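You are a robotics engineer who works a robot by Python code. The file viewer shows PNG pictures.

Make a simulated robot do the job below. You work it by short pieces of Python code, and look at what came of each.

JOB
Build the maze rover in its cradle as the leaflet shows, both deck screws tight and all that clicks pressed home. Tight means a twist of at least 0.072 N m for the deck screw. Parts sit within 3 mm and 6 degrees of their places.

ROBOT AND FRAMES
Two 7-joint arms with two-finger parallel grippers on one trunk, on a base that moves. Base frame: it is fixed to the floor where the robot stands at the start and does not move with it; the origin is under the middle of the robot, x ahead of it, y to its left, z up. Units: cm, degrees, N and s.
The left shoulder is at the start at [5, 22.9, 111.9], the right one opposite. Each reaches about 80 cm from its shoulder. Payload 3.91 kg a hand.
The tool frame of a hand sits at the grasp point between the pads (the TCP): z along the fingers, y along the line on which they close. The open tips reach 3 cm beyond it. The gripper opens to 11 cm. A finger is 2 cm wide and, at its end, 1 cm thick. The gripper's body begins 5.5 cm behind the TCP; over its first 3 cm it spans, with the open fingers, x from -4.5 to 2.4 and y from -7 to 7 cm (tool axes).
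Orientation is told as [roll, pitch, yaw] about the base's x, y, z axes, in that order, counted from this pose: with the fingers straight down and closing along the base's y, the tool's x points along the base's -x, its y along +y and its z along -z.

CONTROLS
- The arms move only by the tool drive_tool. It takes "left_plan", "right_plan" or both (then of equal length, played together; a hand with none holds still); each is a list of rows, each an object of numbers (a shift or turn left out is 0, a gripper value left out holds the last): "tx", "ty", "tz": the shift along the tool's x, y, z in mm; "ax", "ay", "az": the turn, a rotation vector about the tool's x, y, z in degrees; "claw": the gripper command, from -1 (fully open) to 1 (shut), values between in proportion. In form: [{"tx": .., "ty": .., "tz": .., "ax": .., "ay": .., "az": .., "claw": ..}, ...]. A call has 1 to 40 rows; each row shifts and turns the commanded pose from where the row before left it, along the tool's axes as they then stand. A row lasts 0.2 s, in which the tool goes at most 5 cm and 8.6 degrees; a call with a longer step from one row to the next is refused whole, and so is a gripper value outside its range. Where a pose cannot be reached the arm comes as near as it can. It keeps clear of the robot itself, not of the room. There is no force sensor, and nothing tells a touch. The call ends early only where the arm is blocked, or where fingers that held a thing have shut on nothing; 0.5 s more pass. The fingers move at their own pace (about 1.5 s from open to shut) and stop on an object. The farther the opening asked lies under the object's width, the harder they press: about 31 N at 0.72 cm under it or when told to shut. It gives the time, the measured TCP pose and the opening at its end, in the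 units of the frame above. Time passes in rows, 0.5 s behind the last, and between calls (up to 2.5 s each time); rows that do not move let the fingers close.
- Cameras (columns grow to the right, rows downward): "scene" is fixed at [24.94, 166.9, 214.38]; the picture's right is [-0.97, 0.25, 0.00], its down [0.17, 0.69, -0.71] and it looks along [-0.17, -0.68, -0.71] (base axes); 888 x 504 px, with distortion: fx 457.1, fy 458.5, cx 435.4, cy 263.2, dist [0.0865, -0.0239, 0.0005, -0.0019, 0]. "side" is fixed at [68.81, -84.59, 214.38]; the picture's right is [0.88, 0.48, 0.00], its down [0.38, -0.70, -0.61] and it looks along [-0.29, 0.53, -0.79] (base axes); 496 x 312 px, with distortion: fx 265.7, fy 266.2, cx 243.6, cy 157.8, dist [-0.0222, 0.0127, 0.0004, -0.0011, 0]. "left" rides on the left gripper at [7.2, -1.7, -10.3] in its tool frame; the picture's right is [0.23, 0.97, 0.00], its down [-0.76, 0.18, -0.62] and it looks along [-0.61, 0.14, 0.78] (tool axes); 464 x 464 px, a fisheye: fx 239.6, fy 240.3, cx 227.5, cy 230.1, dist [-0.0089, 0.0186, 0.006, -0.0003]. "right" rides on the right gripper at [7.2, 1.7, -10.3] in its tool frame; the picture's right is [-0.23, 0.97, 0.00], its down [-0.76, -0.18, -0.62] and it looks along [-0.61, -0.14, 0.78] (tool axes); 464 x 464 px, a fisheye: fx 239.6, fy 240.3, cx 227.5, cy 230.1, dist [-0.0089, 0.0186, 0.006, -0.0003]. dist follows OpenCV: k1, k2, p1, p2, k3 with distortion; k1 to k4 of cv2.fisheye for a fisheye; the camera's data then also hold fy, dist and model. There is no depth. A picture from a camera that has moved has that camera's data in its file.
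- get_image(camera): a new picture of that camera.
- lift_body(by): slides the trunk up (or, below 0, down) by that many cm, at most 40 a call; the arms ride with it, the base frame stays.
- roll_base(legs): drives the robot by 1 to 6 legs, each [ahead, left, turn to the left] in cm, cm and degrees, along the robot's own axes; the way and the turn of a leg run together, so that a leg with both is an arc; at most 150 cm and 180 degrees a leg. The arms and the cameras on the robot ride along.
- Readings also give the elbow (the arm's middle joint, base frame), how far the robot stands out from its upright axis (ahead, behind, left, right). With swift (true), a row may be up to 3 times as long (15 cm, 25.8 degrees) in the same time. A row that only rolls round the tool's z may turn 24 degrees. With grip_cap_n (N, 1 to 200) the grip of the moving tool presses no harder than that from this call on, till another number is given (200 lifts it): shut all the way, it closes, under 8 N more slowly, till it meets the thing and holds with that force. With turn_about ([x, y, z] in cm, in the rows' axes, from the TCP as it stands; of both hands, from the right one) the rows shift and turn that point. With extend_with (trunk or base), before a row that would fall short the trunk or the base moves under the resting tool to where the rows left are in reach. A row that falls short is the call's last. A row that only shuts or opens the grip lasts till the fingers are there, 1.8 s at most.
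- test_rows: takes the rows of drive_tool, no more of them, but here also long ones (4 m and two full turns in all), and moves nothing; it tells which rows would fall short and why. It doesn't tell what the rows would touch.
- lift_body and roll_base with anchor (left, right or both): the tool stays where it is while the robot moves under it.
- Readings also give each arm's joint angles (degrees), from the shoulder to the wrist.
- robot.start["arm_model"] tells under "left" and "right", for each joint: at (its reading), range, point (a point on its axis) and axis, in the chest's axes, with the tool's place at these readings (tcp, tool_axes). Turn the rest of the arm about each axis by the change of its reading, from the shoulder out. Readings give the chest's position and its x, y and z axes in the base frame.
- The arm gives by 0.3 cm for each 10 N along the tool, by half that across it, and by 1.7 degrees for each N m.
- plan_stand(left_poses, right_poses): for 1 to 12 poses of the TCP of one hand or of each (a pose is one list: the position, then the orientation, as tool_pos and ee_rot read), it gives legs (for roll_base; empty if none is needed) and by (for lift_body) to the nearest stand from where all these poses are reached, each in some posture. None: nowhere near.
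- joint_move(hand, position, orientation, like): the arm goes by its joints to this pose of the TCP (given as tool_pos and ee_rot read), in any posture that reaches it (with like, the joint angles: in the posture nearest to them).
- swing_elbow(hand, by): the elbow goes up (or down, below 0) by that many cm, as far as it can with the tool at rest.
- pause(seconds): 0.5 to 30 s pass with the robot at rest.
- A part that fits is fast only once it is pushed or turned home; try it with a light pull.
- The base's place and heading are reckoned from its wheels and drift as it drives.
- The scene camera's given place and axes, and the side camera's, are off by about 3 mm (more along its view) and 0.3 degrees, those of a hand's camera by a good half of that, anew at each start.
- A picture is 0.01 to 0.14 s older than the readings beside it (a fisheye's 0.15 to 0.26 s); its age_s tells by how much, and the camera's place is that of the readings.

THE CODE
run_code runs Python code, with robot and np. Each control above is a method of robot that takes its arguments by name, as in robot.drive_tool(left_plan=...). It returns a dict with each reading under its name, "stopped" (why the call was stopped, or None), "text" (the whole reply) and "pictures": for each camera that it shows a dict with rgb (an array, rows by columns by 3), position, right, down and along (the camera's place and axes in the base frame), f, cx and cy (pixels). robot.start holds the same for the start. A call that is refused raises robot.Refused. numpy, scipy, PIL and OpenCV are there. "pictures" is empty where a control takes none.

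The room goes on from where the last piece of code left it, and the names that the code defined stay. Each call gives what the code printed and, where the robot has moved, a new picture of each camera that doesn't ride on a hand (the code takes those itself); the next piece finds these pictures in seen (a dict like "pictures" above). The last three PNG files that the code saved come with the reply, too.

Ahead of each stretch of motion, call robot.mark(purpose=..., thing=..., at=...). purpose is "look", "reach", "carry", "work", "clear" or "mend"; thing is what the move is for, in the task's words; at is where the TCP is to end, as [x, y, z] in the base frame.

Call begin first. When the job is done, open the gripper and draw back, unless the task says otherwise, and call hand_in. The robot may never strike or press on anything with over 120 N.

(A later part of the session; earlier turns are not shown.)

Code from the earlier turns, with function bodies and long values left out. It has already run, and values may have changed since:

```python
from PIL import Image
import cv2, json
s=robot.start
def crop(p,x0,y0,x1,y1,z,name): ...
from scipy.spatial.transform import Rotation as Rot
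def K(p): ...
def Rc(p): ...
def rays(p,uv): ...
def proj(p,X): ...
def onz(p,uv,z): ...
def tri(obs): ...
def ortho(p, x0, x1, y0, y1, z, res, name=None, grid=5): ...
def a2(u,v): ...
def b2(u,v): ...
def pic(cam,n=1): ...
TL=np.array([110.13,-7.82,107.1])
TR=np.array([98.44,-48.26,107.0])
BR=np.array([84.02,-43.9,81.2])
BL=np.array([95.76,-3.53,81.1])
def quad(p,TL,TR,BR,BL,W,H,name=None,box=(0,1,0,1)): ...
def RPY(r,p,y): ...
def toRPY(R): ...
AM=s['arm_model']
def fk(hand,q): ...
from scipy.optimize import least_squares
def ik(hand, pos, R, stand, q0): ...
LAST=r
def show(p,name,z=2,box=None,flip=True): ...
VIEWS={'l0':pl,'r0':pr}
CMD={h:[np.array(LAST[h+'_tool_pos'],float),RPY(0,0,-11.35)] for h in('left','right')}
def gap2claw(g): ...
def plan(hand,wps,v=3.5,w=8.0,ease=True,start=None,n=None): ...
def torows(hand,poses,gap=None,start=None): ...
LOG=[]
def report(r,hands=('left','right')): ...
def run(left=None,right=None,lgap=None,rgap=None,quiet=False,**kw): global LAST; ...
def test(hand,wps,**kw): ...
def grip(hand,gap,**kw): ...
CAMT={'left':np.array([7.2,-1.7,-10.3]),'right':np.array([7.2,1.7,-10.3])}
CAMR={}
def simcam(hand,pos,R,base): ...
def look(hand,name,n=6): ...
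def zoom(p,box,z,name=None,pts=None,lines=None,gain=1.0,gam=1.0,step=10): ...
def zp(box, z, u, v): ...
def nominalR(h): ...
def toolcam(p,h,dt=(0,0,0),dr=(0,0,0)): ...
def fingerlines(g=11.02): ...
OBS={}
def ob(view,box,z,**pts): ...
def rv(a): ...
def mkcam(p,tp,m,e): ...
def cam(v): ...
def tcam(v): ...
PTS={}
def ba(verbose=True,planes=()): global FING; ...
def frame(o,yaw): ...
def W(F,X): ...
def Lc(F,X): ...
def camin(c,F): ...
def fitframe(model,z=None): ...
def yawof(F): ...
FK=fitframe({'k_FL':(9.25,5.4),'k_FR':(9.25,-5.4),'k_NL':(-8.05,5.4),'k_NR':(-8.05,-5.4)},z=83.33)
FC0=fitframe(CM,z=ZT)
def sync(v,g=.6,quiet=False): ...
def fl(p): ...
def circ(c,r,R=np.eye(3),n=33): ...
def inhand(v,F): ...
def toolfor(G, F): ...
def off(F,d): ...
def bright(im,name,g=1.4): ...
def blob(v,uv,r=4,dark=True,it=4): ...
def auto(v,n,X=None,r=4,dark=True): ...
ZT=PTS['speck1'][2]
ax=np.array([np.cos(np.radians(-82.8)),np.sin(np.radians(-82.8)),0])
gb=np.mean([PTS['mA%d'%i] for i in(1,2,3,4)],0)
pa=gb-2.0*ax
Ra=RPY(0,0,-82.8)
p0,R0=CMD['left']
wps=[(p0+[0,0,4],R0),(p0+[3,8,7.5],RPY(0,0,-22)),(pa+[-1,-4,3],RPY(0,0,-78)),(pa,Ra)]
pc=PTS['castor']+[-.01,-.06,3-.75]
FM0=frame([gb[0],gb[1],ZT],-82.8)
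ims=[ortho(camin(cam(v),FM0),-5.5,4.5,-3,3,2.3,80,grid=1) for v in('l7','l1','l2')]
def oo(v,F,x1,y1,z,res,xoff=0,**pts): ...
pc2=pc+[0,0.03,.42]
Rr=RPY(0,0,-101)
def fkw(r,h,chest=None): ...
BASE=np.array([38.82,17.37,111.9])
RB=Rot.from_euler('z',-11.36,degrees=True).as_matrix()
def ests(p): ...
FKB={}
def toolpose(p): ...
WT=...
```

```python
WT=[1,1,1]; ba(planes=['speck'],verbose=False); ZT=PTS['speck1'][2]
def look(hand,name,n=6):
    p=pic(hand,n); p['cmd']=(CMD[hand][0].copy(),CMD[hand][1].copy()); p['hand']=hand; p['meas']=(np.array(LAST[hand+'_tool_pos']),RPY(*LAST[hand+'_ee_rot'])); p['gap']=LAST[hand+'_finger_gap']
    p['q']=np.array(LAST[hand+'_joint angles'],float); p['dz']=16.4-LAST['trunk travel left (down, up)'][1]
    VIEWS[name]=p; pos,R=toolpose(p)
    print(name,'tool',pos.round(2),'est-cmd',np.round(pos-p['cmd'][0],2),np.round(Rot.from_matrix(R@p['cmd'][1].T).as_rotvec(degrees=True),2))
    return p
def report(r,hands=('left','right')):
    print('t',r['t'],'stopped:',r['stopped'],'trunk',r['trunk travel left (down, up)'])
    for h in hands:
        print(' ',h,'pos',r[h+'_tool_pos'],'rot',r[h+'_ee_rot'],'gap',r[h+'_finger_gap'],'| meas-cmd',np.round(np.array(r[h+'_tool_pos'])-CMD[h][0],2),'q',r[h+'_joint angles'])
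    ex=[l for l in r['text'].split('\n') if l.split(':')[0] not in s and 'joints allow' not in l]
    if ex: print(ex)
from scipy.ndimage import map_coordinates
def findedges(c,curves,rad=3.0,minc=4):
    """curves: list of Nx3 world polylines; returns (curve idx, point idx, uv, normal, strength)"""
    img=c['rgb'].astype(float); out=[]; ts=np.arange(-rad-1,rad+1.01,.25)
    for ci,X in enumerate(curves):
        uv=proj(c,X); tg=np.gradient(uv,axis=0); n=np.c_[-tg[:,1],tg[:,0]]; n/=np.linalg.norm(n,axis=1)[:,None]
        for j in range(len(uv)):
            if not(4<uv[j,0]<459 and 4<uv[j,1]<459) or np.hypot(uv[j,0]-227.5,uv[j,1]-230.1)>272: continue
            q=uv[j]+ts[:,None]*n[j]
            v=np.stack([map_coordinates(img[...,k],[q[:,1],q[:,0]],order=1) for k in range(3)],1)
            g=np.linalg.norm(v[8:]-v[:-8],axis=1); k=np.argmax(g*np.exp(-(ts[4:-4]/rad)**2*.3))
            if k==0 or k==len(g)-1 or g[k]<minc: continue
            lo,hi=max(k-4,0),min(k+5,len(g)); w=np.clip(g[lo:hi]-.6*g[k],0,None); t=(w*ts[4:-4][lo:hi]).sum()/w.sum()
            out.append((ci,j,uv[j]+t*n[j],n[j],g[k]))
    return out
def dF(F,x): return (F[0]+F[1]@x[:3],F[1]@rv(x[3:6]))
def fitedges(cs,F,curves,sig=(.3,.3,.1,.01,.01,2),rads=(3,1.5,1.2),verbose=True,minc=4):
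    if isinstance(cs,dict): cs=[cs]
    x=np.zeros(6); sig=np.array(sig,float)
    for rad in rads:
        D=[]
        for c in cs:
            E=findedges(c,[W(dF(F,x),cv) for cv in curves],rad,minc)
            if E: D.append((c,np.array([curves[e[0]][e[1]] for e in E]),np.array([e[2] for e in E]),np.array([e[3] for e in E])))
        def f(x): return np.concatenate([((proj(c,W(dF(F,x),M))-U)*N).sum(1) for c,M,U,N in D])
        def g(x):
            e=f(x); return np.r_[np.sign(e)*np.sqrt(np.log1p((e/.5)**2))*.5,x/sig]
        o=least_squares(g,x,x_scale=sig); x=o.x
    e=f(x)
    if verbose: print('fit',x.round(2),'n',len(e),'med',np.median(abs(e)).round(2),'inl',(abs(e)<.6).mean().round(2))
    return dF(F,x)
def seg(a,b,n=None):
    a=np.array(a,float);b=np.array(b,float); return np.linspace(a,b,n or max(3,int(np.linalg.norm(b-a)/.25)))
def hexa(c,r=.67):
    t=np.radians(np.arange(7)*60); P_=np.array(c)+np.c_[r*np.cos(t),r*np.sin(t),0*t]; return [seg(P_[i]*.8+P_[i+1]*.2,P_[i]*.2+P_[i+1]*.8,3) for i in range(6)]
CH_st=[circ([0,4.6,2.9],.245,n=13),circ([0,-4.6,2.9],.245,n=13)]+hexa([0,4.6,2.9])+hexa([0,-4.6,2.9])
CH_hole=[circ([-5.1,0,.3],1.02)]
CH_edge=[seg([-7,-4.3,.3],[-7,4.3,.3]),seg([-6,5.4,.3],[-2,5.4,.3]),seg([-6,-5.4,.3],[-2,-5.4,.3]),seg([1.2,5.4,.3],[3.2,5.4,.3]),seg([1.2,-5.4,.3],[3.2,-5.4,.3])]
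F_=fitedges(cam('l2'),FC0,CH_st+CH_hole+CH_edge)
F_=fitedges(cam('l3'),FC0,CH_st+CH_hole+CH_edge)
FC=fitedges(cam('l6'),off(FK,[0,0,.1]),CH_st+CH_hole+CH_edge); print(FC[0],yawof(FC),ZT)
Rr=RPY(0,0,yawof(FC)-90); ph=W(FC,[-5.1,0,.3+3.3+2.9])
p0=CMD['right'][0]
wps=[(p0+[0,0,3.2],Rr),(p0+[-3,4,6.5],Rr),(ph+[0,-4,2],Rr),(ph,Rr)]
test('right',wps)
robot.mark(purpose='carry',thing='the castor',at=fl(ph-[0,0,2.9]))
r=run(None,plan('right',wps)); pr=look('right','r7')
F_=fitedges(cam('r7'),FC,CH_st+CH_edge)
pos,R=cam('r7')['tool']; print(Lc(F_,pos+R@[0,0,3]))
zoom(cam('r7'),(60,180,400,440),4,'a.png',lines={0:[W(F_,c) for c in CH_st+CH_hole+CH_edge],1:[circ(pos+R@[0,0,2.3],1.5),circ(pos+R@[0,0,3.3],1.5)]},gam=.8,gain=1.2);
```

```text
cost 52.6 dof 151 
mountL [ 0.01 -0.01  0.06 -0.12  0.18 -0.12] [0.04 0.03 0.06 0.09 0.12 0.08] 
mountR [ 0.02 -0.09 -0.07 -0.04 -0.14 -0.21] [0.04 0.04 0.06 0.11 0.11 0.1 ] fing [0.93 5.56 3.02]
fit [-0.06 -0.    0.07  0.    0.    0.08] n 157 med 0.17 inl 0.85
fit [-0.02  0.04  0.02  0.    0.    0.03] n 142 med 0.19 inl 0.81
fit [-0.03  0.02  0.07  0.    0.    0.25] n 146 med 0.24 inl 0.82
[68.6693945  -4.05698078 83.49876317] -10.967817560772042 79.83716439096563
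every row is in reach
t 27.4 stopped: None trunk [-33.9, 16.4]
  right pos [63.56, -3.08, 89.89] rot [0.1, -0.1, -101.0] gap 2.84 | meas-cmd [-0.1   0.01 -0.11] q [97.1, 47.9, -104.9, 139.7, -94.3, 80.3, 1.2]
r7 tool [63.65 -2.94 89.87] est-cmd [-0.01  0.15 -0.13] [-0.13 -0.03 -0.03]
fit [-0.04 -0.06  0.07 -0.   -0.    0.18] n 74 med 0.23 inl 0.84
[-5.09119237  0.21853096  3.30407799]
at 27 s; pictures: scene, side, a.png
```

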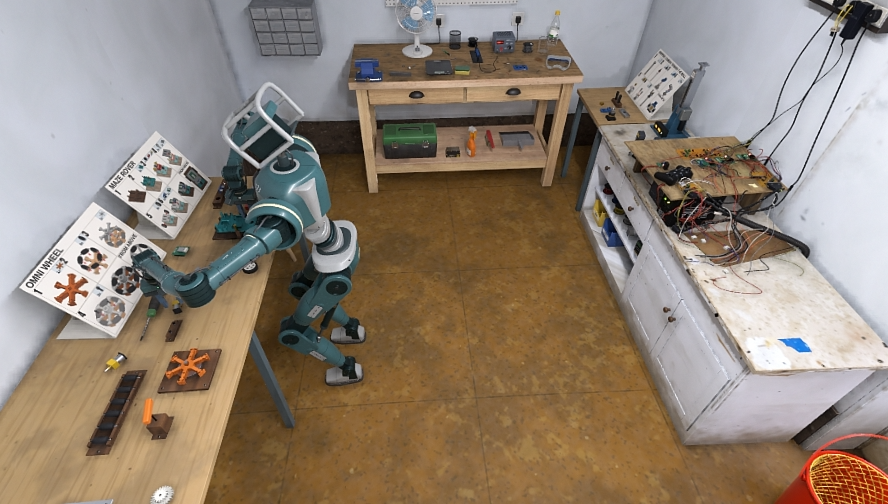

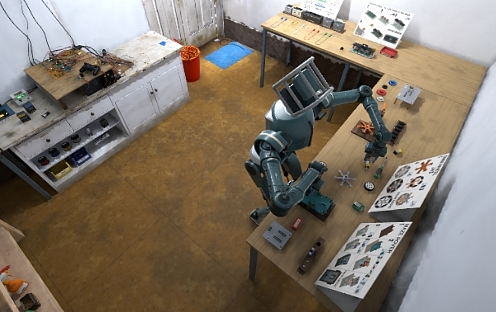

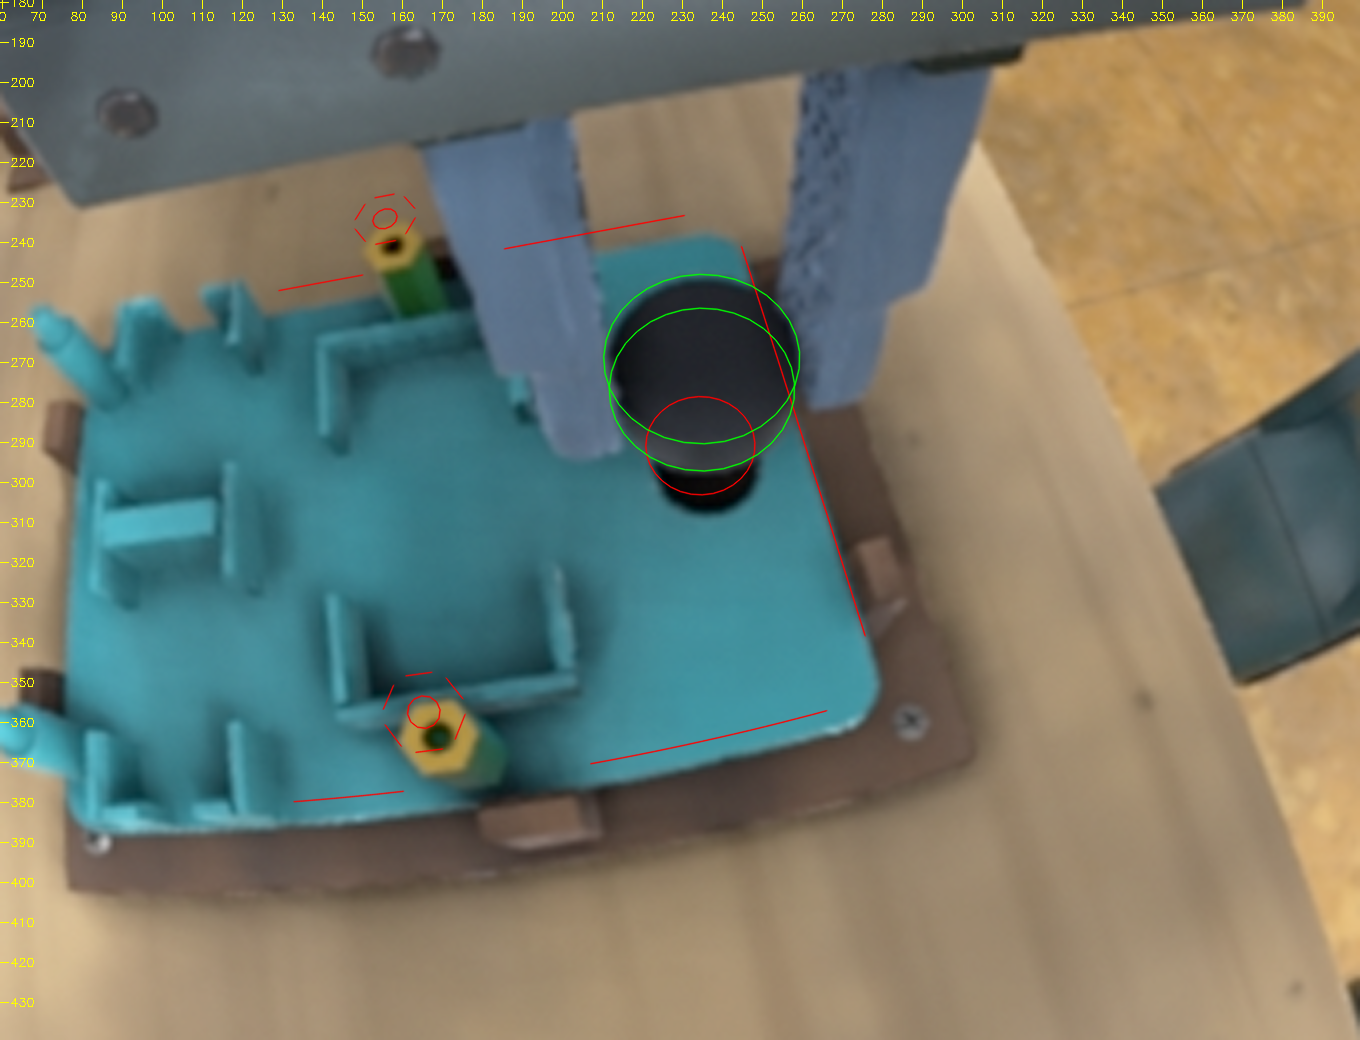

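```python
for n,uv in dict(k_NL=(911,720),k_FL=(97,838),speck2=(270,192)).items():
    print(n,(zp((60,180),4,*uv)-proj(cam('r7'),PTS[n])).round(1),(onz(cam('r7'),zp((60,180),4,*uv),PTS[n][2])-PTS[n]).round(2))
def fitpts(c,F,pairs,sig=(1,1,.3,.01,.01,3)):
    sig=np.array(sig,float); M=np.array([a for a,b in pairs],float); U=np.array([b for a,b in pairs],float)
    o=least_squares(lambda x:np.r_[((proj(c,W(dF(F,x),M))-U)/.4).ravel(),x/sig],np.zeros(6),x_scale=sig)
    print('fitpts',o.x.round(2),'res',(o.fun[:-6]*.4).round(1)); return dF(F,o.x)
F_=fitpts(cam('r7'),FC,[((0,4.6,2.9),zp((60,180),4,438,736)),((0,-4.6,2.9),zp((60,180),4,392,245))])
F_=fitedges(cam('r7'),F_,CH_st+CH_edge+[CH_hole[0][4:13]],sig=(.3,.3,.3,.3,.3,2))
print(Lc(FC,F_[0]),yawof(F_))
pos,R=cam('r7')['tool']; print(Lc(F_,pos+R@[0,0,3]),Lc(F_,pos+R@[0,0,5.5]))
zoom(cam('r7'),(130,210,310,400),6,'a.png',lines={0:[W(F_,c) for c in CH_st+CH_hole+CH_edge],1:[circ(pos+R@[0,0,2.4],1.5),circ(pos+R@[0,0,3.3],1.5)]},gam=.8,gain=1.2);
```

```text
k_NL [-2.6 -2.5] [-0.09  0.28  0.  ]
k_FL [-2.2 -3.6] [-0.16  0.35  0.  ]
speck2 [-0.4 -2.9] [0.01 0.49 0.  ]
fitpts [-0.09  0.25 -0.37  0.   -0.    0.38] res [-0.  -0.1  0.   0.1]
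fit [-0.02  0.05  0.08  0.02  0.11  0.01] n 138 med 0.28 inl 0.81
[-0.11433631  0.29983168 -0.28770644] -10.570784431693514
[-5.02917634 -0.12464236  3.6484868 ] [-5.02231785 -0.13106484  1.14850446]
at 27 s; pictures: a.png
```

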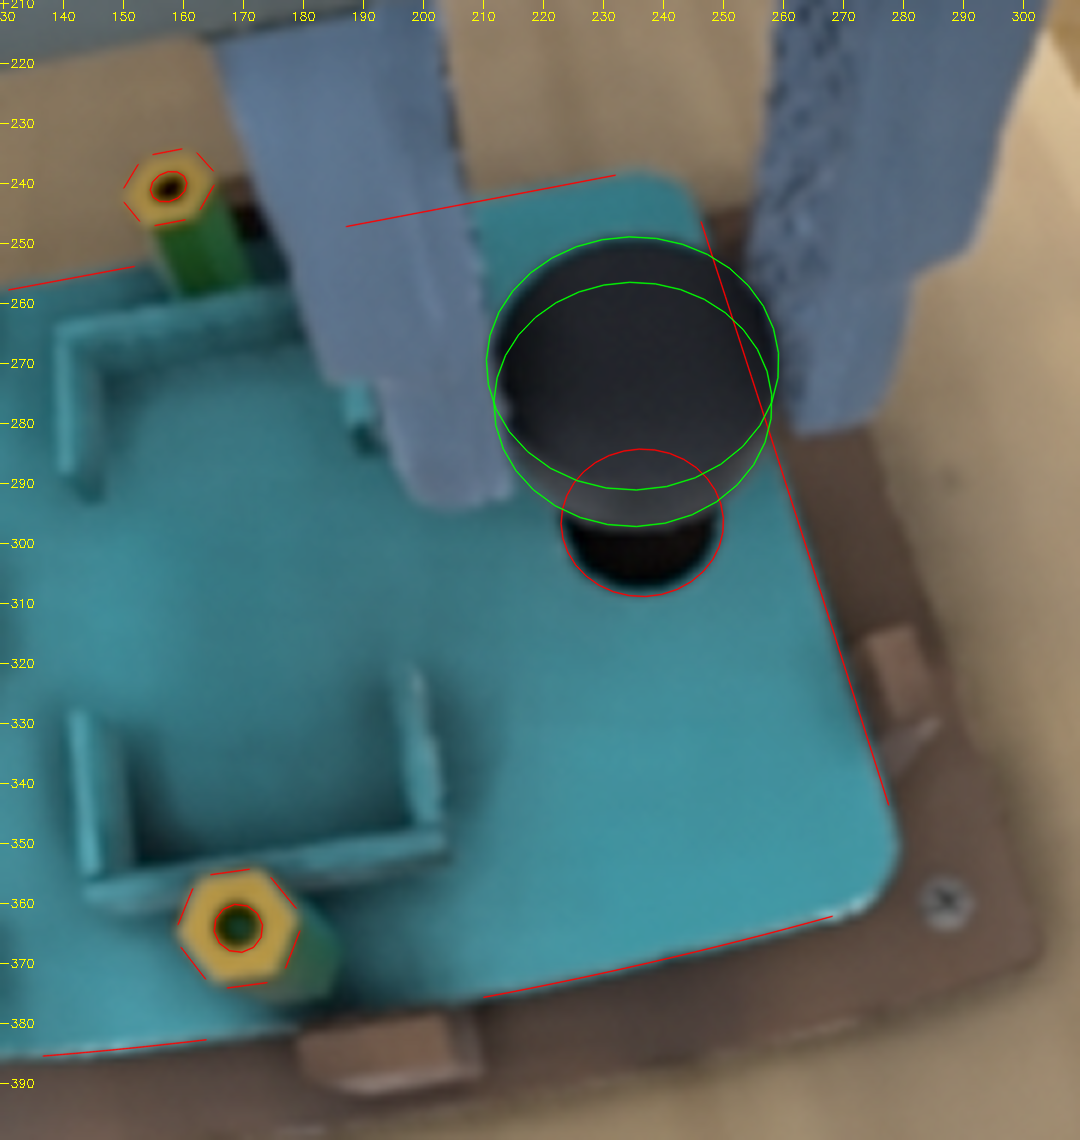

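```python
FCr=F_
def rel(v,dp,dR=None):
    """command pose that shifts the tool by dp (base axes) from where it stood at view v"""
    c=VIEWS[v]['cmd']; return (c[0]+dp,c[1] if dR is None else dR@c[1])
robot.mark(purpose='work',thing='the castor',at=fl(CMD['right'][0]-[0,0,3.1]))
d=FCr[1]@[-.07,.10,0]
r=run(None,[rel('r7',d+[0,0,-z]) for z in(.4,1.1,1.9,2.6,3.1,3.4,3.55)]); pr=look('right','r8')
F_=fitedges(cam('r8'),FCr,CH_st+CH_edge,sig=(.3,.3,.3,.3,.3,2),rads=(4,2,1.2))
pos,R=cam('r8')['tool']; print(Lc(F_,pos+R@[0,0,3]))
zoom(cam('r8'),(110,190,320,400),5,'a.png',lines={0:[W(F_,c) for c in CH_st+CH_edge]+[W(F_,circ([-5.1,0,.3],1.5))],1:[circ(pos+R@[0,0,2.4],1.5),circ(pos+R@[0,0,3.3],1.5)]},gam=.8,gain=1.2);
```

```text
t 29.2 stopped: None trunk [-33.9, 16.4]
  right pos [63.62, -2.99, 87.07] rot [0.3, -0.5, -101.2] gap 2.84 | meas-cmd [ 0.01 -0.01  0.62] q [93.0, 47.2, -107.8, 138.6, -100.5, 78.8, 1.9]
r8 tool [63.63 -3.03 87.02] est-cmd [ 0.02 -0.05  0.57] [-0.56 -0.07 -0.16]
fit [-0.08 -0.3  -0.41 -0.01  0.   -1.14] n 95 med 0.25 inl 0.78
[-4.94951688 -0.03973677  1.2019241 ]
at 29 s; pictures: scene, side, a.png
```

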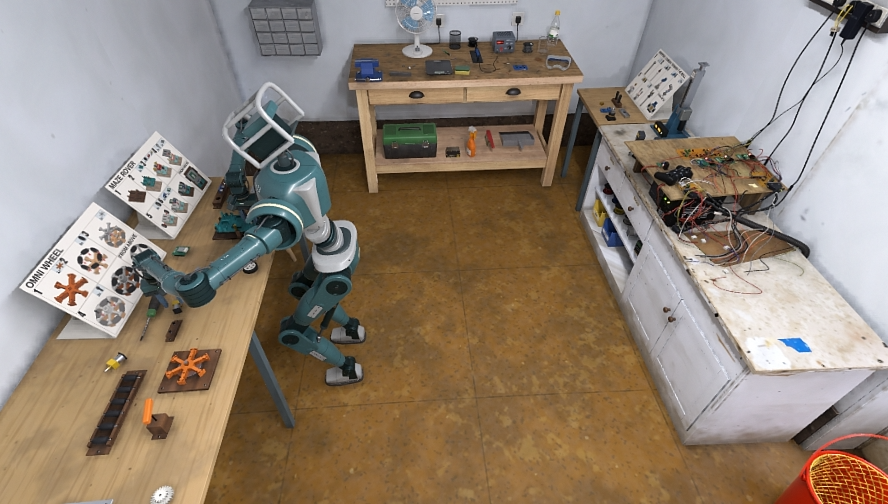

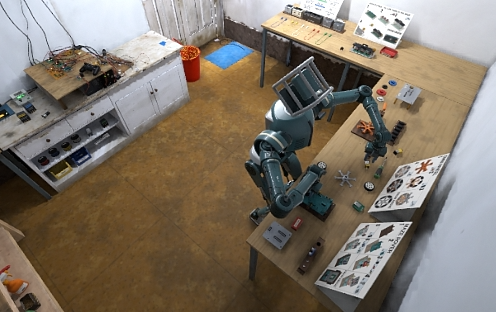

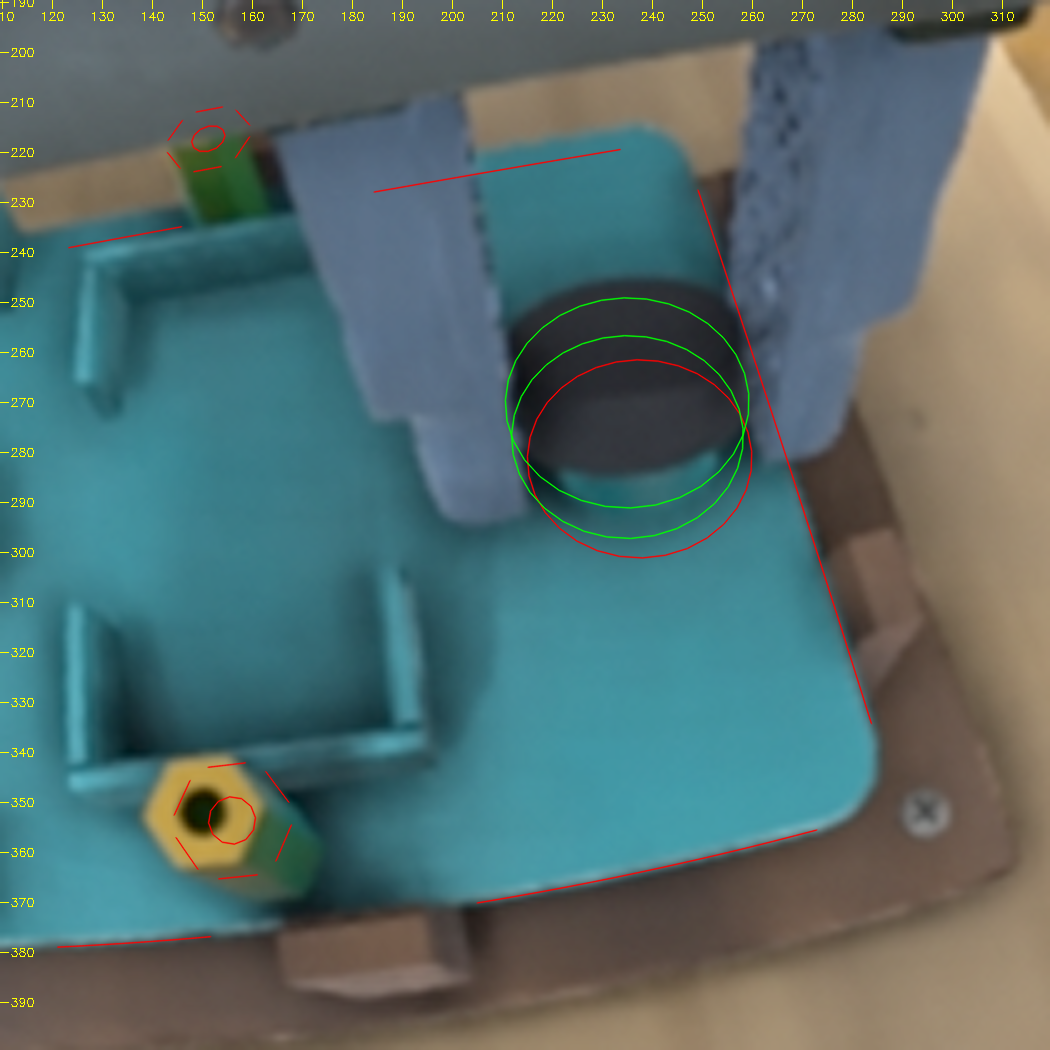

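```python
c7=cam('r7'); kn=Lc(FCr,onz(c7,zp((130,210),6,946,902),FCr[0][2]-2.65)); print(kn)
F_=fitpts(cam('r8'),FCr,[((0,4.6,2.9),zp((110,190),5,204,811)),(kn,zp((110,190),5,926,812))])
F_=fitedges(cam('r8'),F_,CH_st[:1]+CH_st[2:8]+CH_edge,sig=(.3,.3,.3,.5,.5,2),rads=(2,1.5,1.2))
pos,R=cam('r8')['tool']; print(Lc(F_,pos+R@[0,0,3]),Lc(FCr,F_[0]))
a=zoom(cam('r8'),(110,190,320,400),4,lines={0:[W(F_,c) for c in CH_st+CH_edge]+[W(F_,circ([-5.1,0,.3],1.5)),W(F_,circ([-5.1,0,1.2],1.5))]},gam=.8,gain=1.2);
b=zoom(cam('r8'),(190,225,280,309),10,gam=.6,gain=1.3)
Image.fromarray(np.hstack([a,b])).save('a.png'); show(VIEWS['r8'],'b.png')
```

```text
[-7.99031913  5.36068207 -2.66698248]
fitpts [ 0.06 -0.26  0.25  0.    0.   -0.24] res [-0. -0.  0. -0.]
fit [-0.01  0.01 -0.09  0.   -0.2  -1.06] n 102 med 0.2 inl 0.85
[-5.06892351 -0.10554915  0.65613984] [ 0.04756663 -0.25084194  0.15778666]
at 29 s; pictures: a.png, b.png
```

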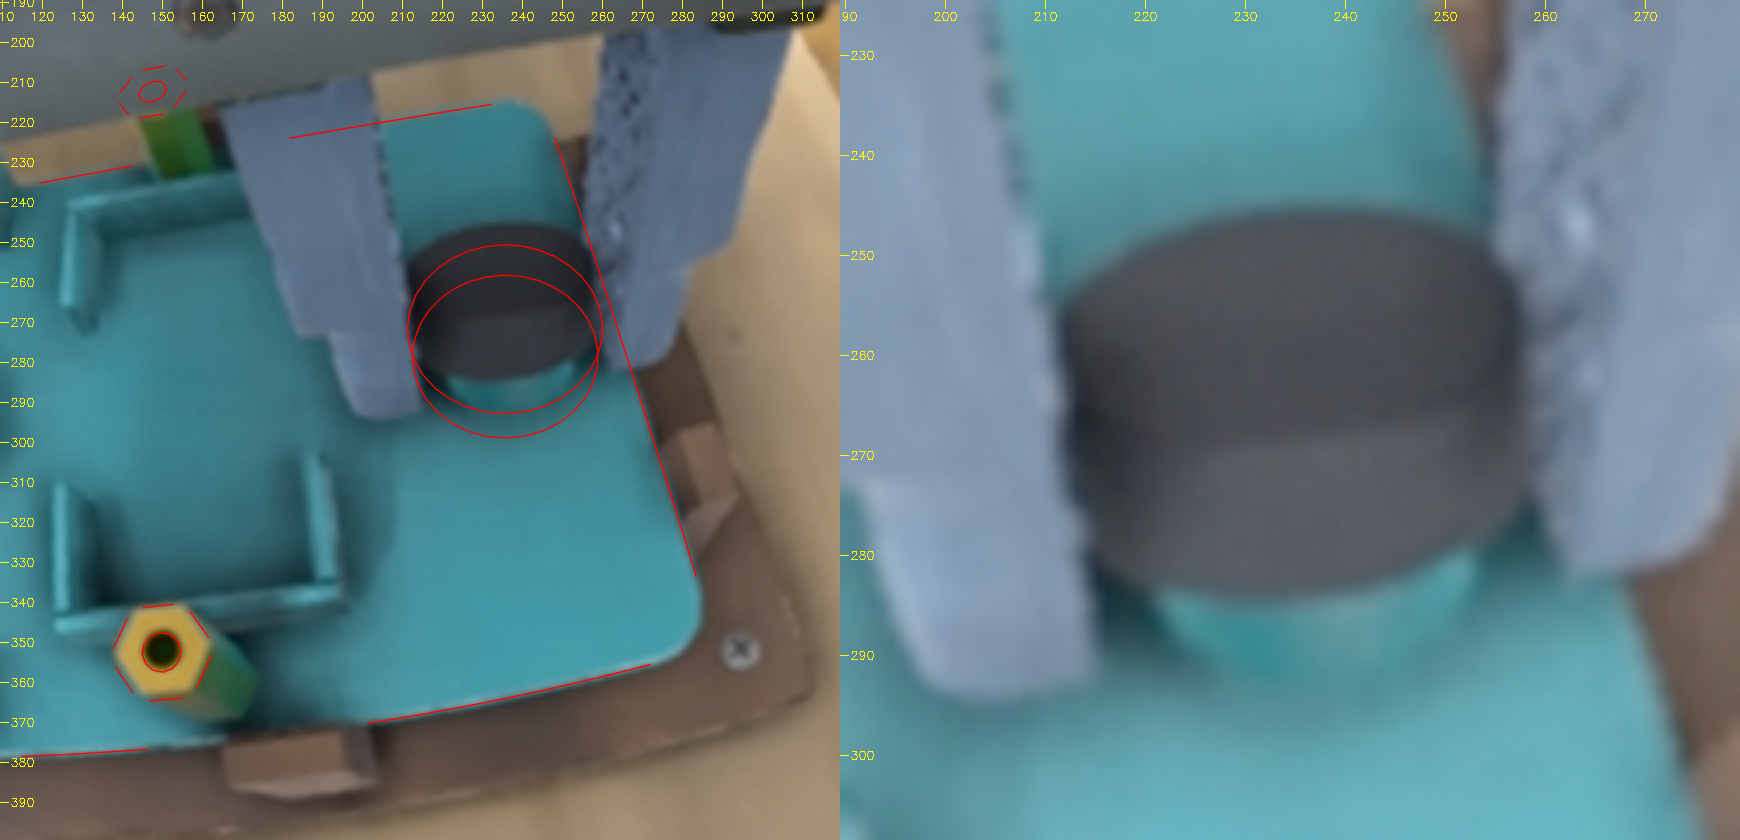

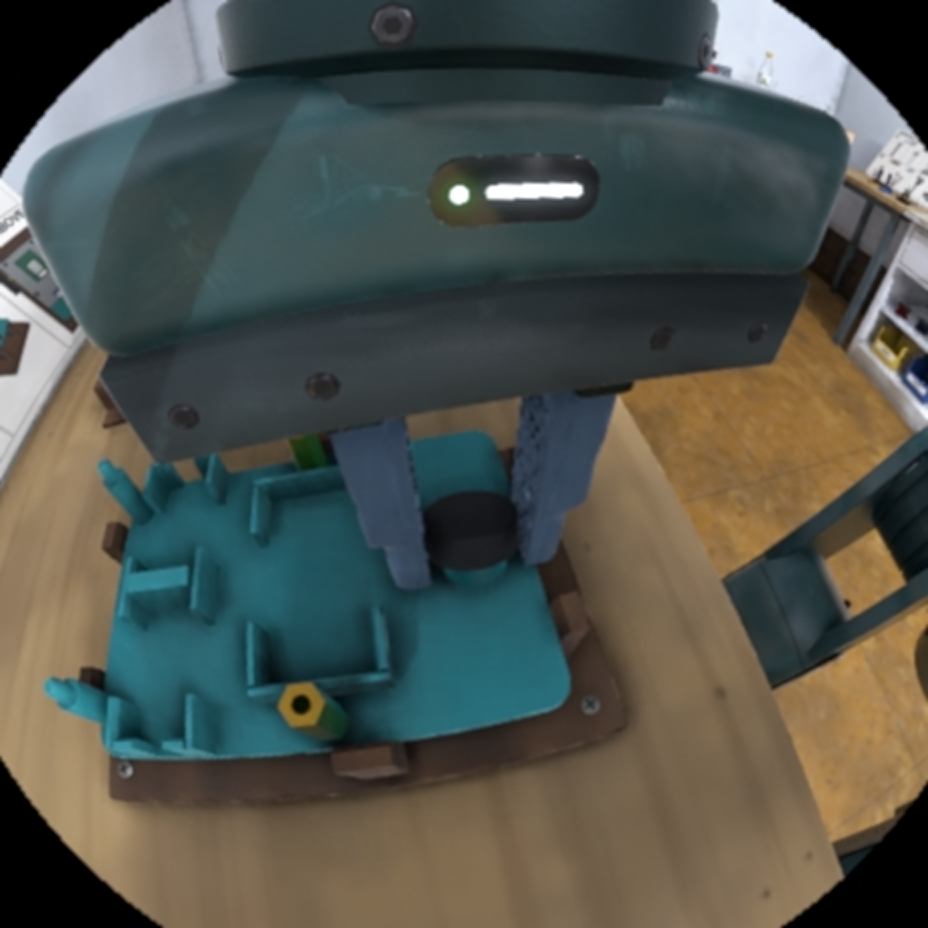

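```python
c8=cam('r8'); print(Lc(F_,onz(c8,zp((110,190),5,926,812),F_[0][2]-2.65)))
FCr=F_
p,R=CMD['right']
robot.mark(purpose='mend',thing='the castor',at=fl(p+[0,0,.65]))
r=run(None,[(p+[0,0,.65],R),(p+[0,0,.65],R)],rgap={1:3.8}); pr=look('right','r9')
a=zoom(cam('r9'),(110,190,320,400),4,lines={0:[W(F_,c) for c in CH_st+CH_edge]},gam=.8,gain=1.2);
b=zoom(cam('r9'),(190,225,280,309),10,gam=.6,gain=1.3)
Image.fromarray(np.hstack([a,b])).save('a.png')
```

```text
[-8.11067894  5.18778459 -2.63948867]
t 29.9 stopped: None trunk [-33.9, 16.4]
  right pos [63.75, -2.84, 86.92] rot [0.1, -0.1, -101.1] gap 3.77 | meas-cmd [ 0.14  0.14 -0.18] q [92.9, 47.2, -107.6, 138.7, -100.5, 78.5, 2.0]
r9 tool [63.7  -2.83 86.94] est-cmd [ 0.08  0.15 -0.16] [-0.11 -0.05 -0.11]
at 30 s; pictures: scene, side, a.png
```

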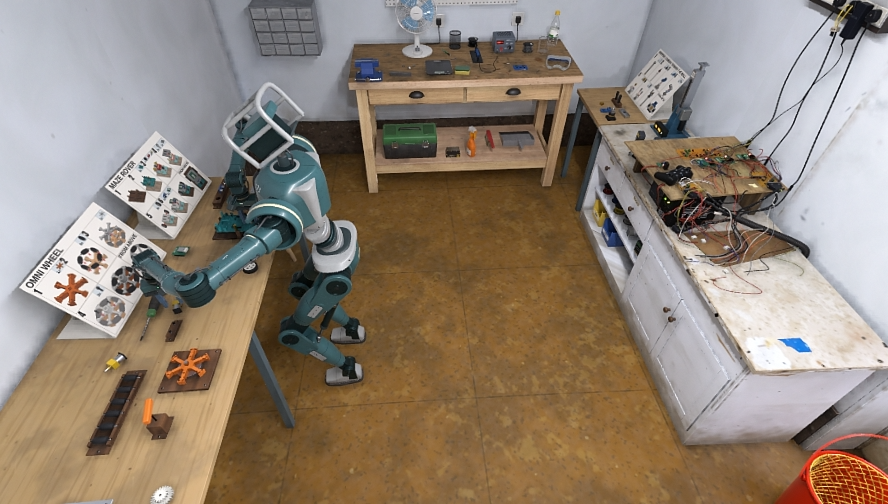

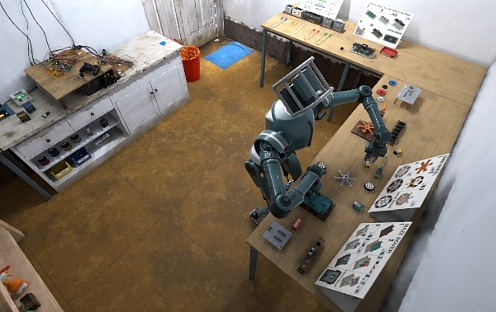

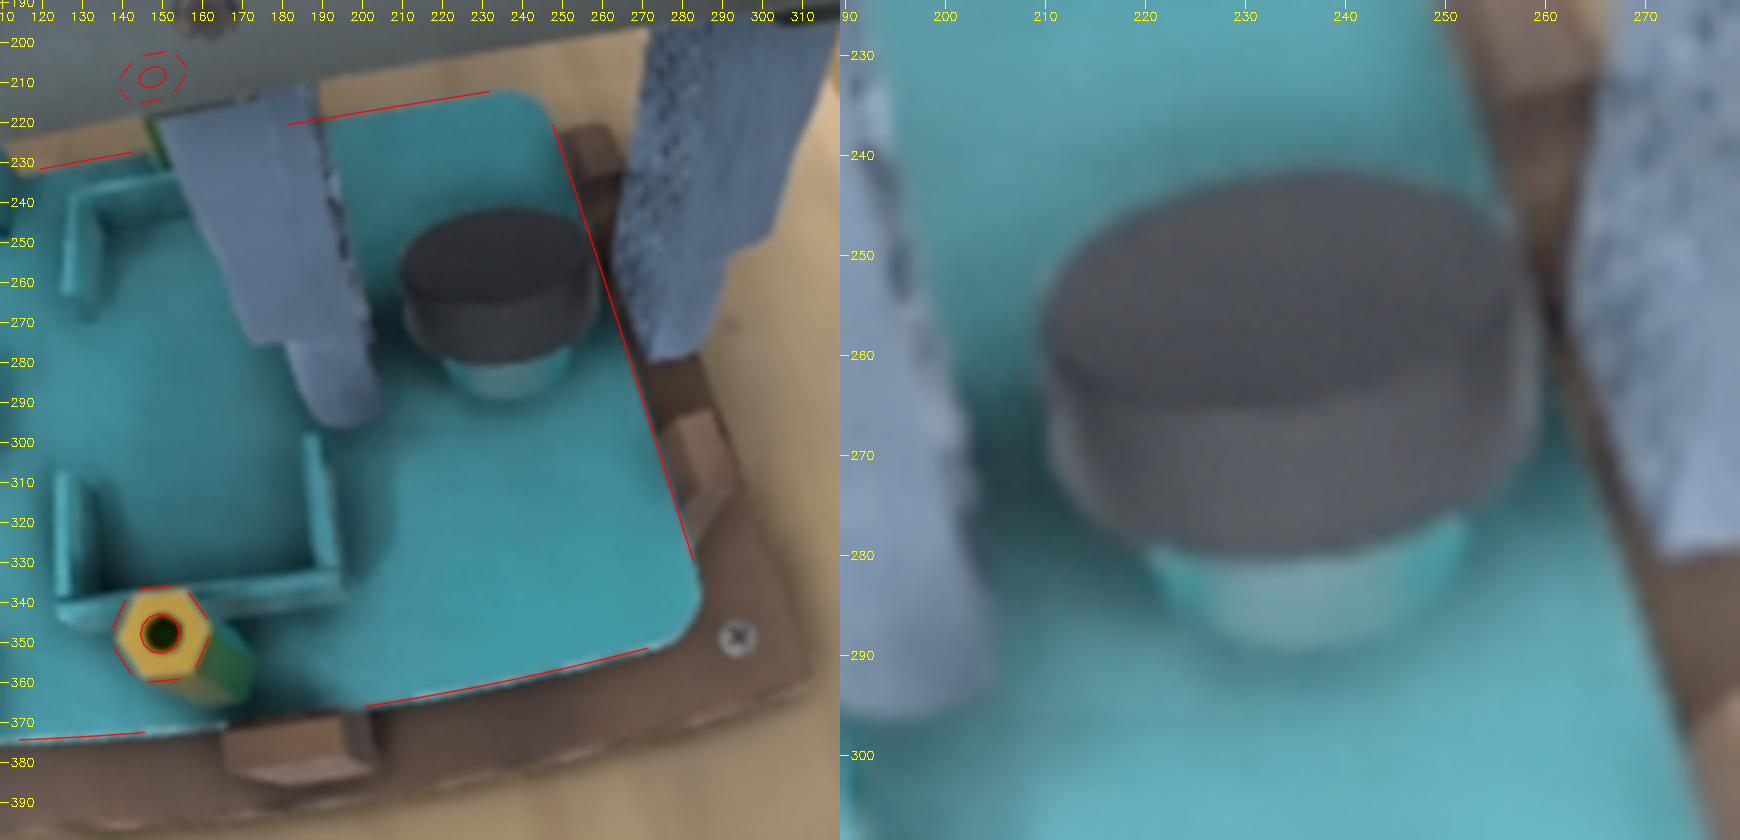

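```python
pl=look('left','l8'); print(pl['age_s'],VIEWS['l7']['age_s'])
g0=cv2.cvtColor(VIEWS['l7']['rgb'],cv2.COLOR_RGB2GRAY); g1=cv2.cvtColor(VIEWS['l8']['rgb'],cv2.COLOR_RGB2GRAY)
names=['mA3','mA4','mAe1','mAe2']; u0=np.array([OBS[n]['l7'] for n in names],np.float32)
u1,_,_=cv2.calcOpticalFlowPyrLK(g0,g1,u0,None,winSize=(13,13),maxLevel=1); print(u1-u0)
for n,u in zip(names,u1): OBS[n]['l8']=u.astype(float); OBS[n].pop('l7')
c9=cam('r9')
F9=fitedges(c9,FCr,CH_st[:1]+CH_st[2:8]+CH_edge,sig=(.3,.3,.3,.2,.2,2),rads=(2,1.5,1.2)); print(Lc(FC,F9[0]),yawof(F9))
pos,R=c9['tool']; print(Lc(F9,pos+R@[0,0,3]))
Fk=(W(F9,[-5.1,-.75,1.9]),F9[1]@rv([31,0,0]))
cap=[circ([0,0,0],1.5,n=49),circ([0,0,-1.15],1.5,n=49)[2:23]]
Fk=fitedges(c9,Fk,cap,sig=(.5,.5,.5,10,10,.01),rads=(4,3,2,1.2)); print(Lc(F9,Fk[0]),F9[1].T@Fk[1][:,2],Lc(F9,W(Fk,[0,0,-1.15])),Lc(F9,W(Fk,[0,-1.5,-1.15])))
zoom(c9,(190,225,280,309),11,'a.png',gam=.6,gain=1.3,lines={0:[W(Fk,c) for c in cap],1:[W(F9,CH_hole[0])],2:[W(Fk,circ([0,0,-2.0],.98))]});
quad(VIEWS['r1'],TL,TR,BR,BL,700,700,'b.png',box=(.57,.64,.11,.21));
```

```text
l8 tool [88.97 37.4  86.73] est-cmd [-0.27  0.17  0.1 ] [-0.2   0.19  0.43]
0.185 0.173
[[0.49520874 0.31819153]
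 [0.37799072 0.15830994]
 [0.40029907 0.07078552]
 [0.36564636 0.14707947]]
fit [-0.01  0.04 -0.04  0.03  0.01  0.12] n 108 med 0.18 inl 0.87
[-0.07780522  0.08704923 -0.16769807] -11.754776640823879
[-5.03692425  0.10115824  0.61210102]
fit [-0.04 -0.19 -0.17 -3.62  1.05 -0.  ] n 64 med 0.37 inl 0.83
[-5.14356903 -0.82820303  1.6573083 ] [ 0.01828268 -0.45985602  0.88780526] [-5.16459411 -0.2993686   0.63633225] [-5.16372824 -1.63129161 -0.05358104]
at 30 s; pictures: a.png, b.png
```

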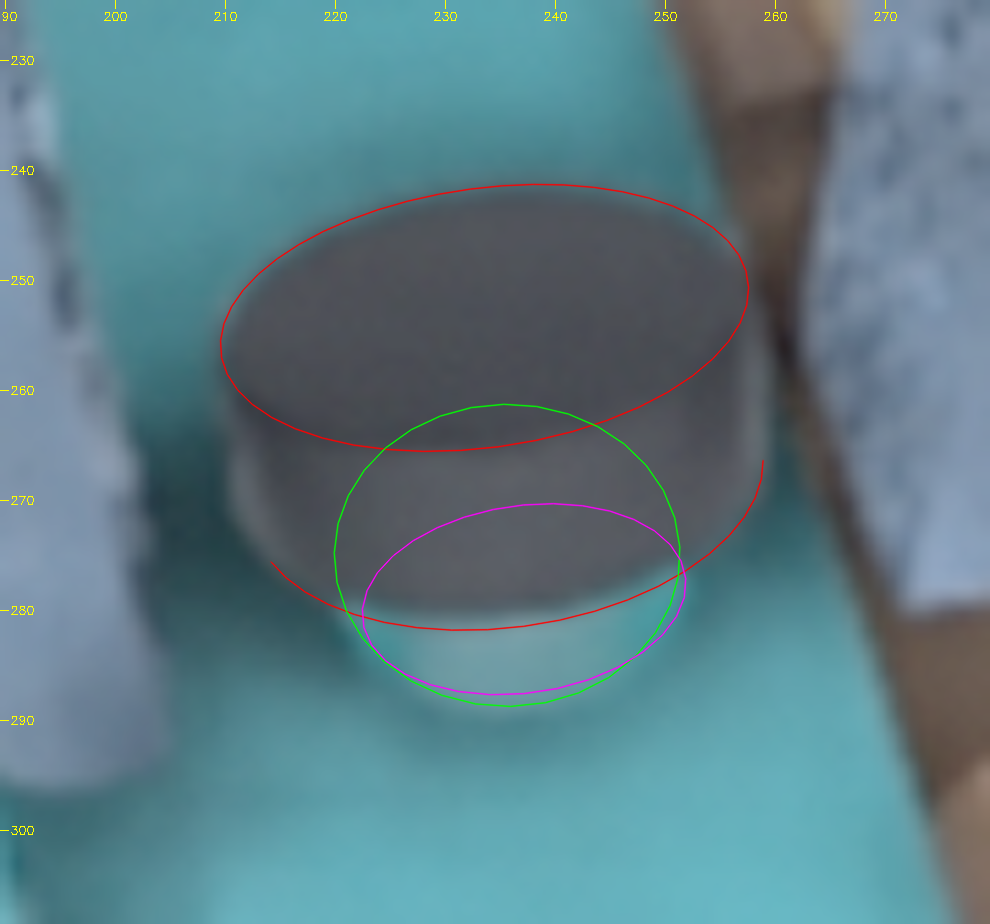

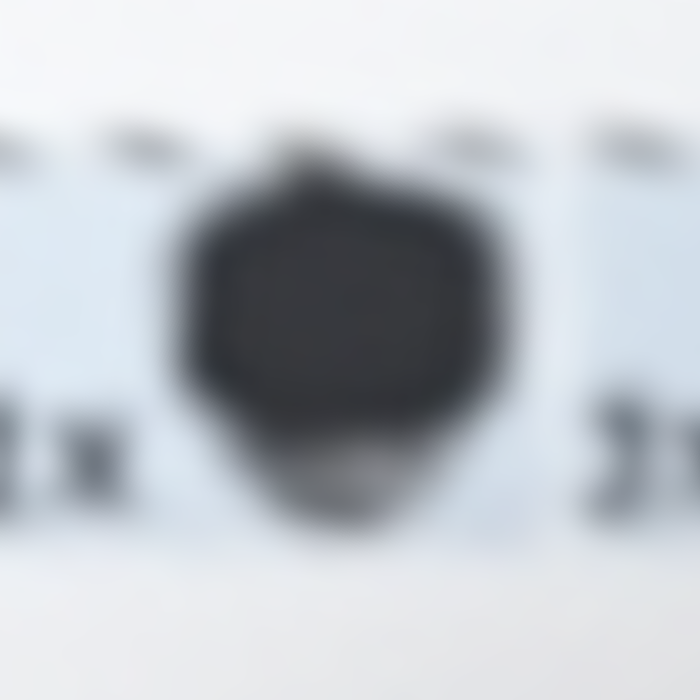

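```python
def settle(poses,n=1): return list(poses)+[poses[-1]]*n
Rt=F9[1]@rv([27,0,0])@F9[1].T@CMD['right'][1]
tip=W(F9,[-5.13,-.42,1.5]); pt=tip-Rt@[0,0,3]-(c9['tool'][0]-VIEWS['r9']['cmd'][0])
test('right',[(pt,Rt)])
robot.mark(purpose='mend',thing='the castor',at=fl(pt))
r=run(None,settle(plan('right',[(pt,Rt)]))); pr=look('right','r10')
c10=cam('r10')
F10=fitedges(c10,F9,CH_st[:1]+CH_st[2:8]+CH_edge,sig=(.3,.3,.3,.2,.2,2),rads=(3,1.5,1.2)); print(Lc(FC,F10[0]),yawof(F10))
Fkl=(Lc(F9,Fk[0]),F9[1].T@Fk[1]); 
zoom(camin(c10,F10),(120,180,320,380),6,'a.png',gam=.6,gain=1.3,lines={0:[W(Fkl,c) for c in cap],1:CH_hole+CH_st+CH_edge});
```

```text
every row is in reach
t 31.3 stopped: None trunk [-33.9, 16.4]
  right pos [63.06, -4.7, 87.63] rot [0.6, 27.1, -100.9] gap 3.77 | meas-cmd [-0.08  0.11 -0.03] q [86.2, 74.1, -105.0, 140.7, -93.7, 54.1, -26.8]
r10 tool [63.07 -4.73 87.61] est-cmd [-0.07  0.07 -0.05] [ 0.09 -0.22 -0.16]
fit [-0.11 -0.02  0.03  0.11  0.04 -0.23] n 109 med 0.25 inl 0.84
[-0.19209143  0.06741094 -0.13517886] -11.979975482883704
at 31 s; pictures: scene, side, a.png
```

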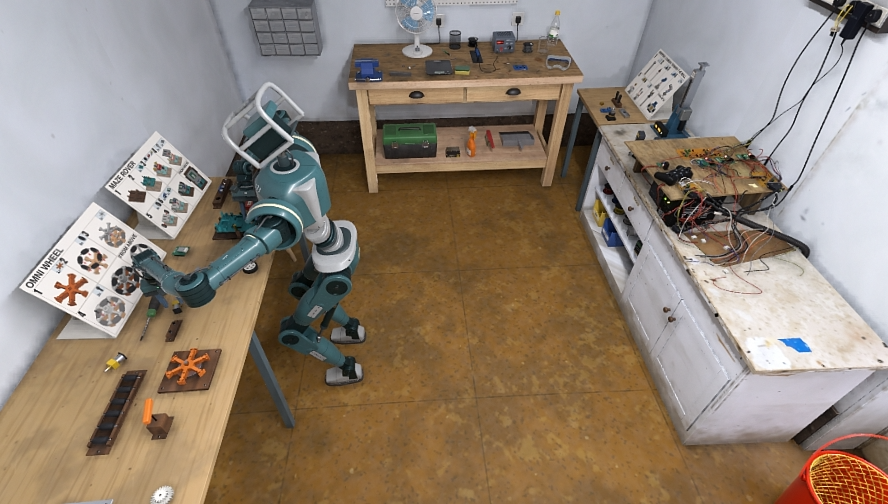

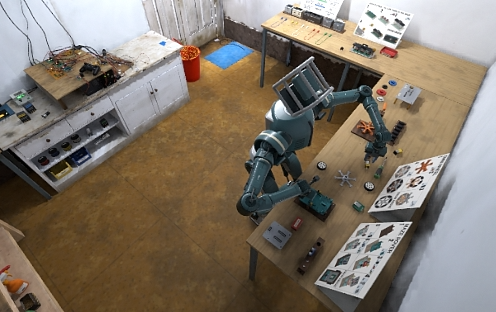

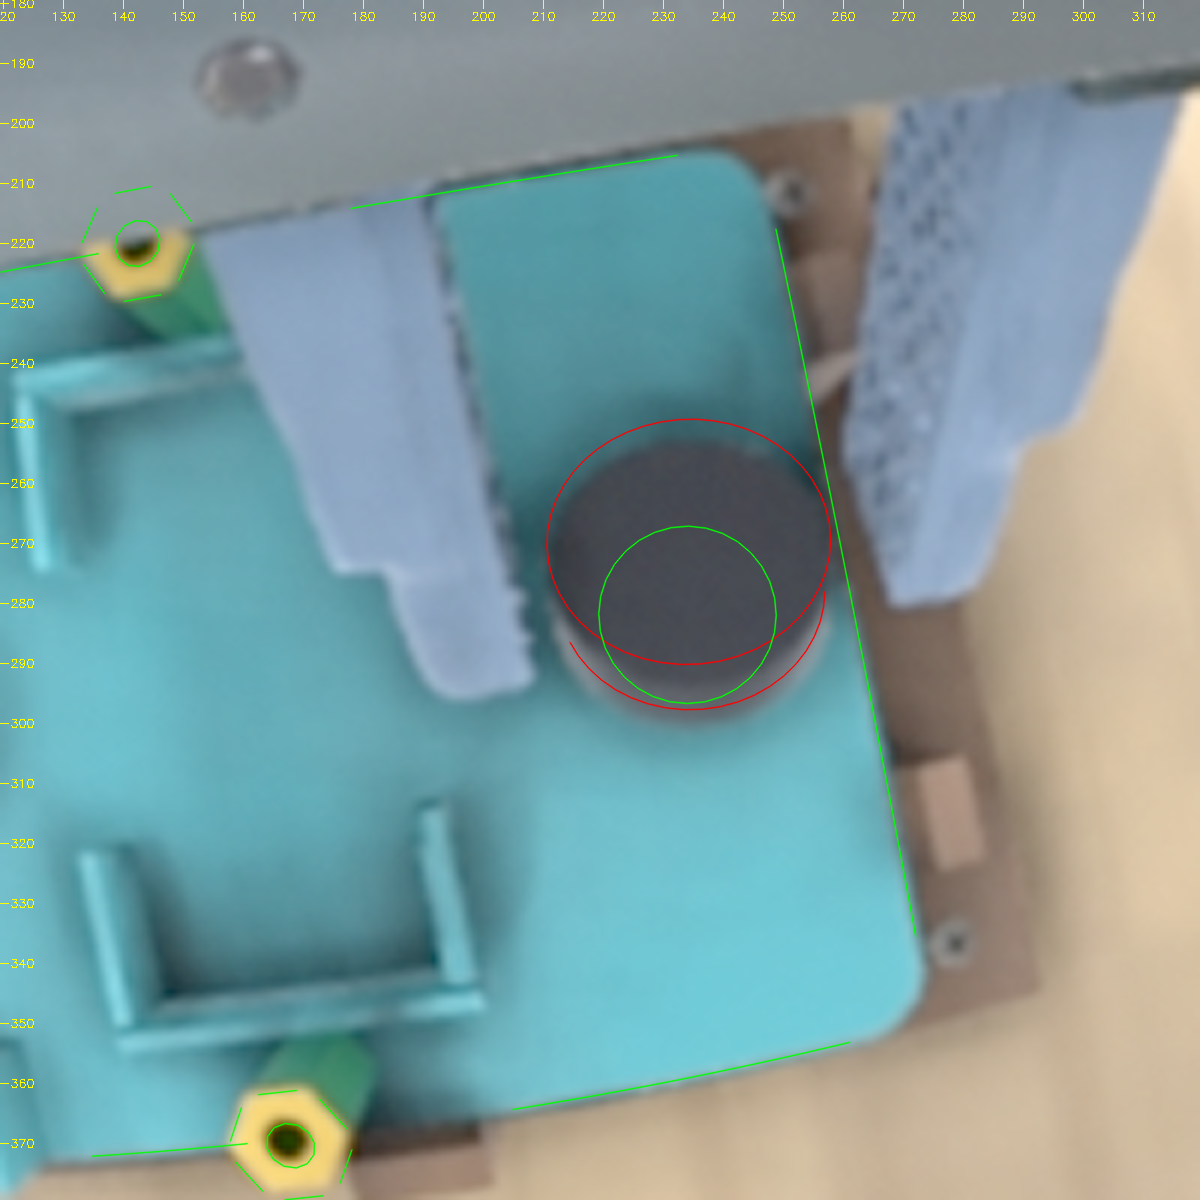

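```python
cs=[camin(c9,F9),camin(c10,F10)]
for rr,th in((1.45,1.0),(1.5,1.0)):
    cap=[circ([0,0,0],rr,n=49),circ([0,0,-th],rr,n=49)[2:23]]
    Fq=fitedges(cs,(np.array([-5.1,-.63,1.95]),Fkl[1]),cap,sig=(.5,.5,.5,10,10,.01),rads=(2,1.5,1.2)); print(Fq[0],Fq[1][:,2],W(Fq,[0,-rr,-th]))
pos,R=c10['tool']; print('in tool',R.T@(W(F10,Fq[0])-pos),R.T@F10[1]@Fq[1][:,2])
r=grip('right',0); print(r['right_finger_gap'])
Ru=RPY(0,0,-101); bias=c10['tool'][0]-VIEWS['r10']['cmd'][0]
pu=W(F10,[-5.1,0,3+.3+.45+2.0])-bias
r=run(None,settle(plan('right',[(pt-Rt@[0,0,.9]+[0,0,.3],Rt),(pu,Ru)],v=1.5),2)); pr=look('right','r11')
c11=cam('r11')
F11=fitedges(c11,F10,CH_st+CH_edge,sig=(.3,.3,.3,.2,.2,2),rads=(3,1.5,1.2)); print(Lc(FC,F11[0]),yawof(F11))
pos,R=c11['tool']; print(Lc(F11,pos+R@[0,0,3]))
cap=[circ([0,0,0],1.47,n=49),circ([0,0,-1],1.47,n=49)[2:23]]
capv=[cap[0][4:21],cap[0][28:45],cap[1][2:-2]]
cl=camin(c11,F11); Fq=fitedges(cl,(Lc(F11,pos+R@[0,0,2.5]),np.eye(3)),capv,sig=(.5,.5,.1,5,5,.01),rads=(3,1.5,1.2)); print(Fq[0],Fq[1][:,2])
zoom(cl,(120,200,320,400),6,'a.png',gam=.6,gain=1.3,lines={0:[W(Fq,c) for c in capv],1:CH_hole+CH_st+CH_edge});
```

```text
fit [ 0.03  0.05 -0.   -1.49 -0.63  0.  ] n 130 med 0.25 inl 0.86
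[-5.06940785 -0.58577078  1.97074054] [ 0.00725351 -0.43672661  0.89956504] [-5.07534371 -1.45344308  0.43789692]
fit [-0.01  0.02 -0.02  0.43 -0.96  0.  ] n 133 med 0.26 inl 0.9
[-5.10721736 -0.60592118  1.9372966 ] [ 0.00146505 -0.46656865  0.88448377] [-5.10792728 -1.46607893  0.35295821]
in tool [0.08016661 0.03192069 2.64103491] [-0.01482185  0.00297405 -0.99988573]
t 32.4 stopped: None trunk [-33.9, 16.4]
  right pos [63.06, -4.68, 87.65] rot [0.7, 27.1, -100.9] gap 2.88 | meas-cmd [-0.08  0.13 -0.01] q [86.2, 74.1, -105.0, 140.8, -93.9, 54.1, -26.7]
2.88
t 34.2 stopped: None trunk [-33.9, 16.4]
  right pos [63.5, -2.87, 89.19] rot [0.1, -0.1, -101.1] gap 2.88 | meas-cmd [-0.07  0.12  0.03] q [95.6, 47.9, -105.3, 139.8, -96.2, 80.0, 1.7]
r11 tool [63.5  -2.85 89.13] est-cmd [-0.06  0.13 -0.03] [-0.1  -0.07 -0.1 ]
fit [ 0.06  0.    0.01 -0.05  0.01  0.9 ] n 133 med 0.22 inl 0.87
[-0.13004978  0.06631552 -0.12021716] -11.083263873531125
[-5.16477149  0.12581941  2.75091605]
fit [-0.02  0.2   0.01 -1.68 -2.66 -0.  ] n 50 med 0.15 inl 0.86
[-5.1842512   0.32271517  3.26284246] [-0.04637523  0.02932692  0.9984935 ]
at 34 s; pictures: scene, side, a.png
```

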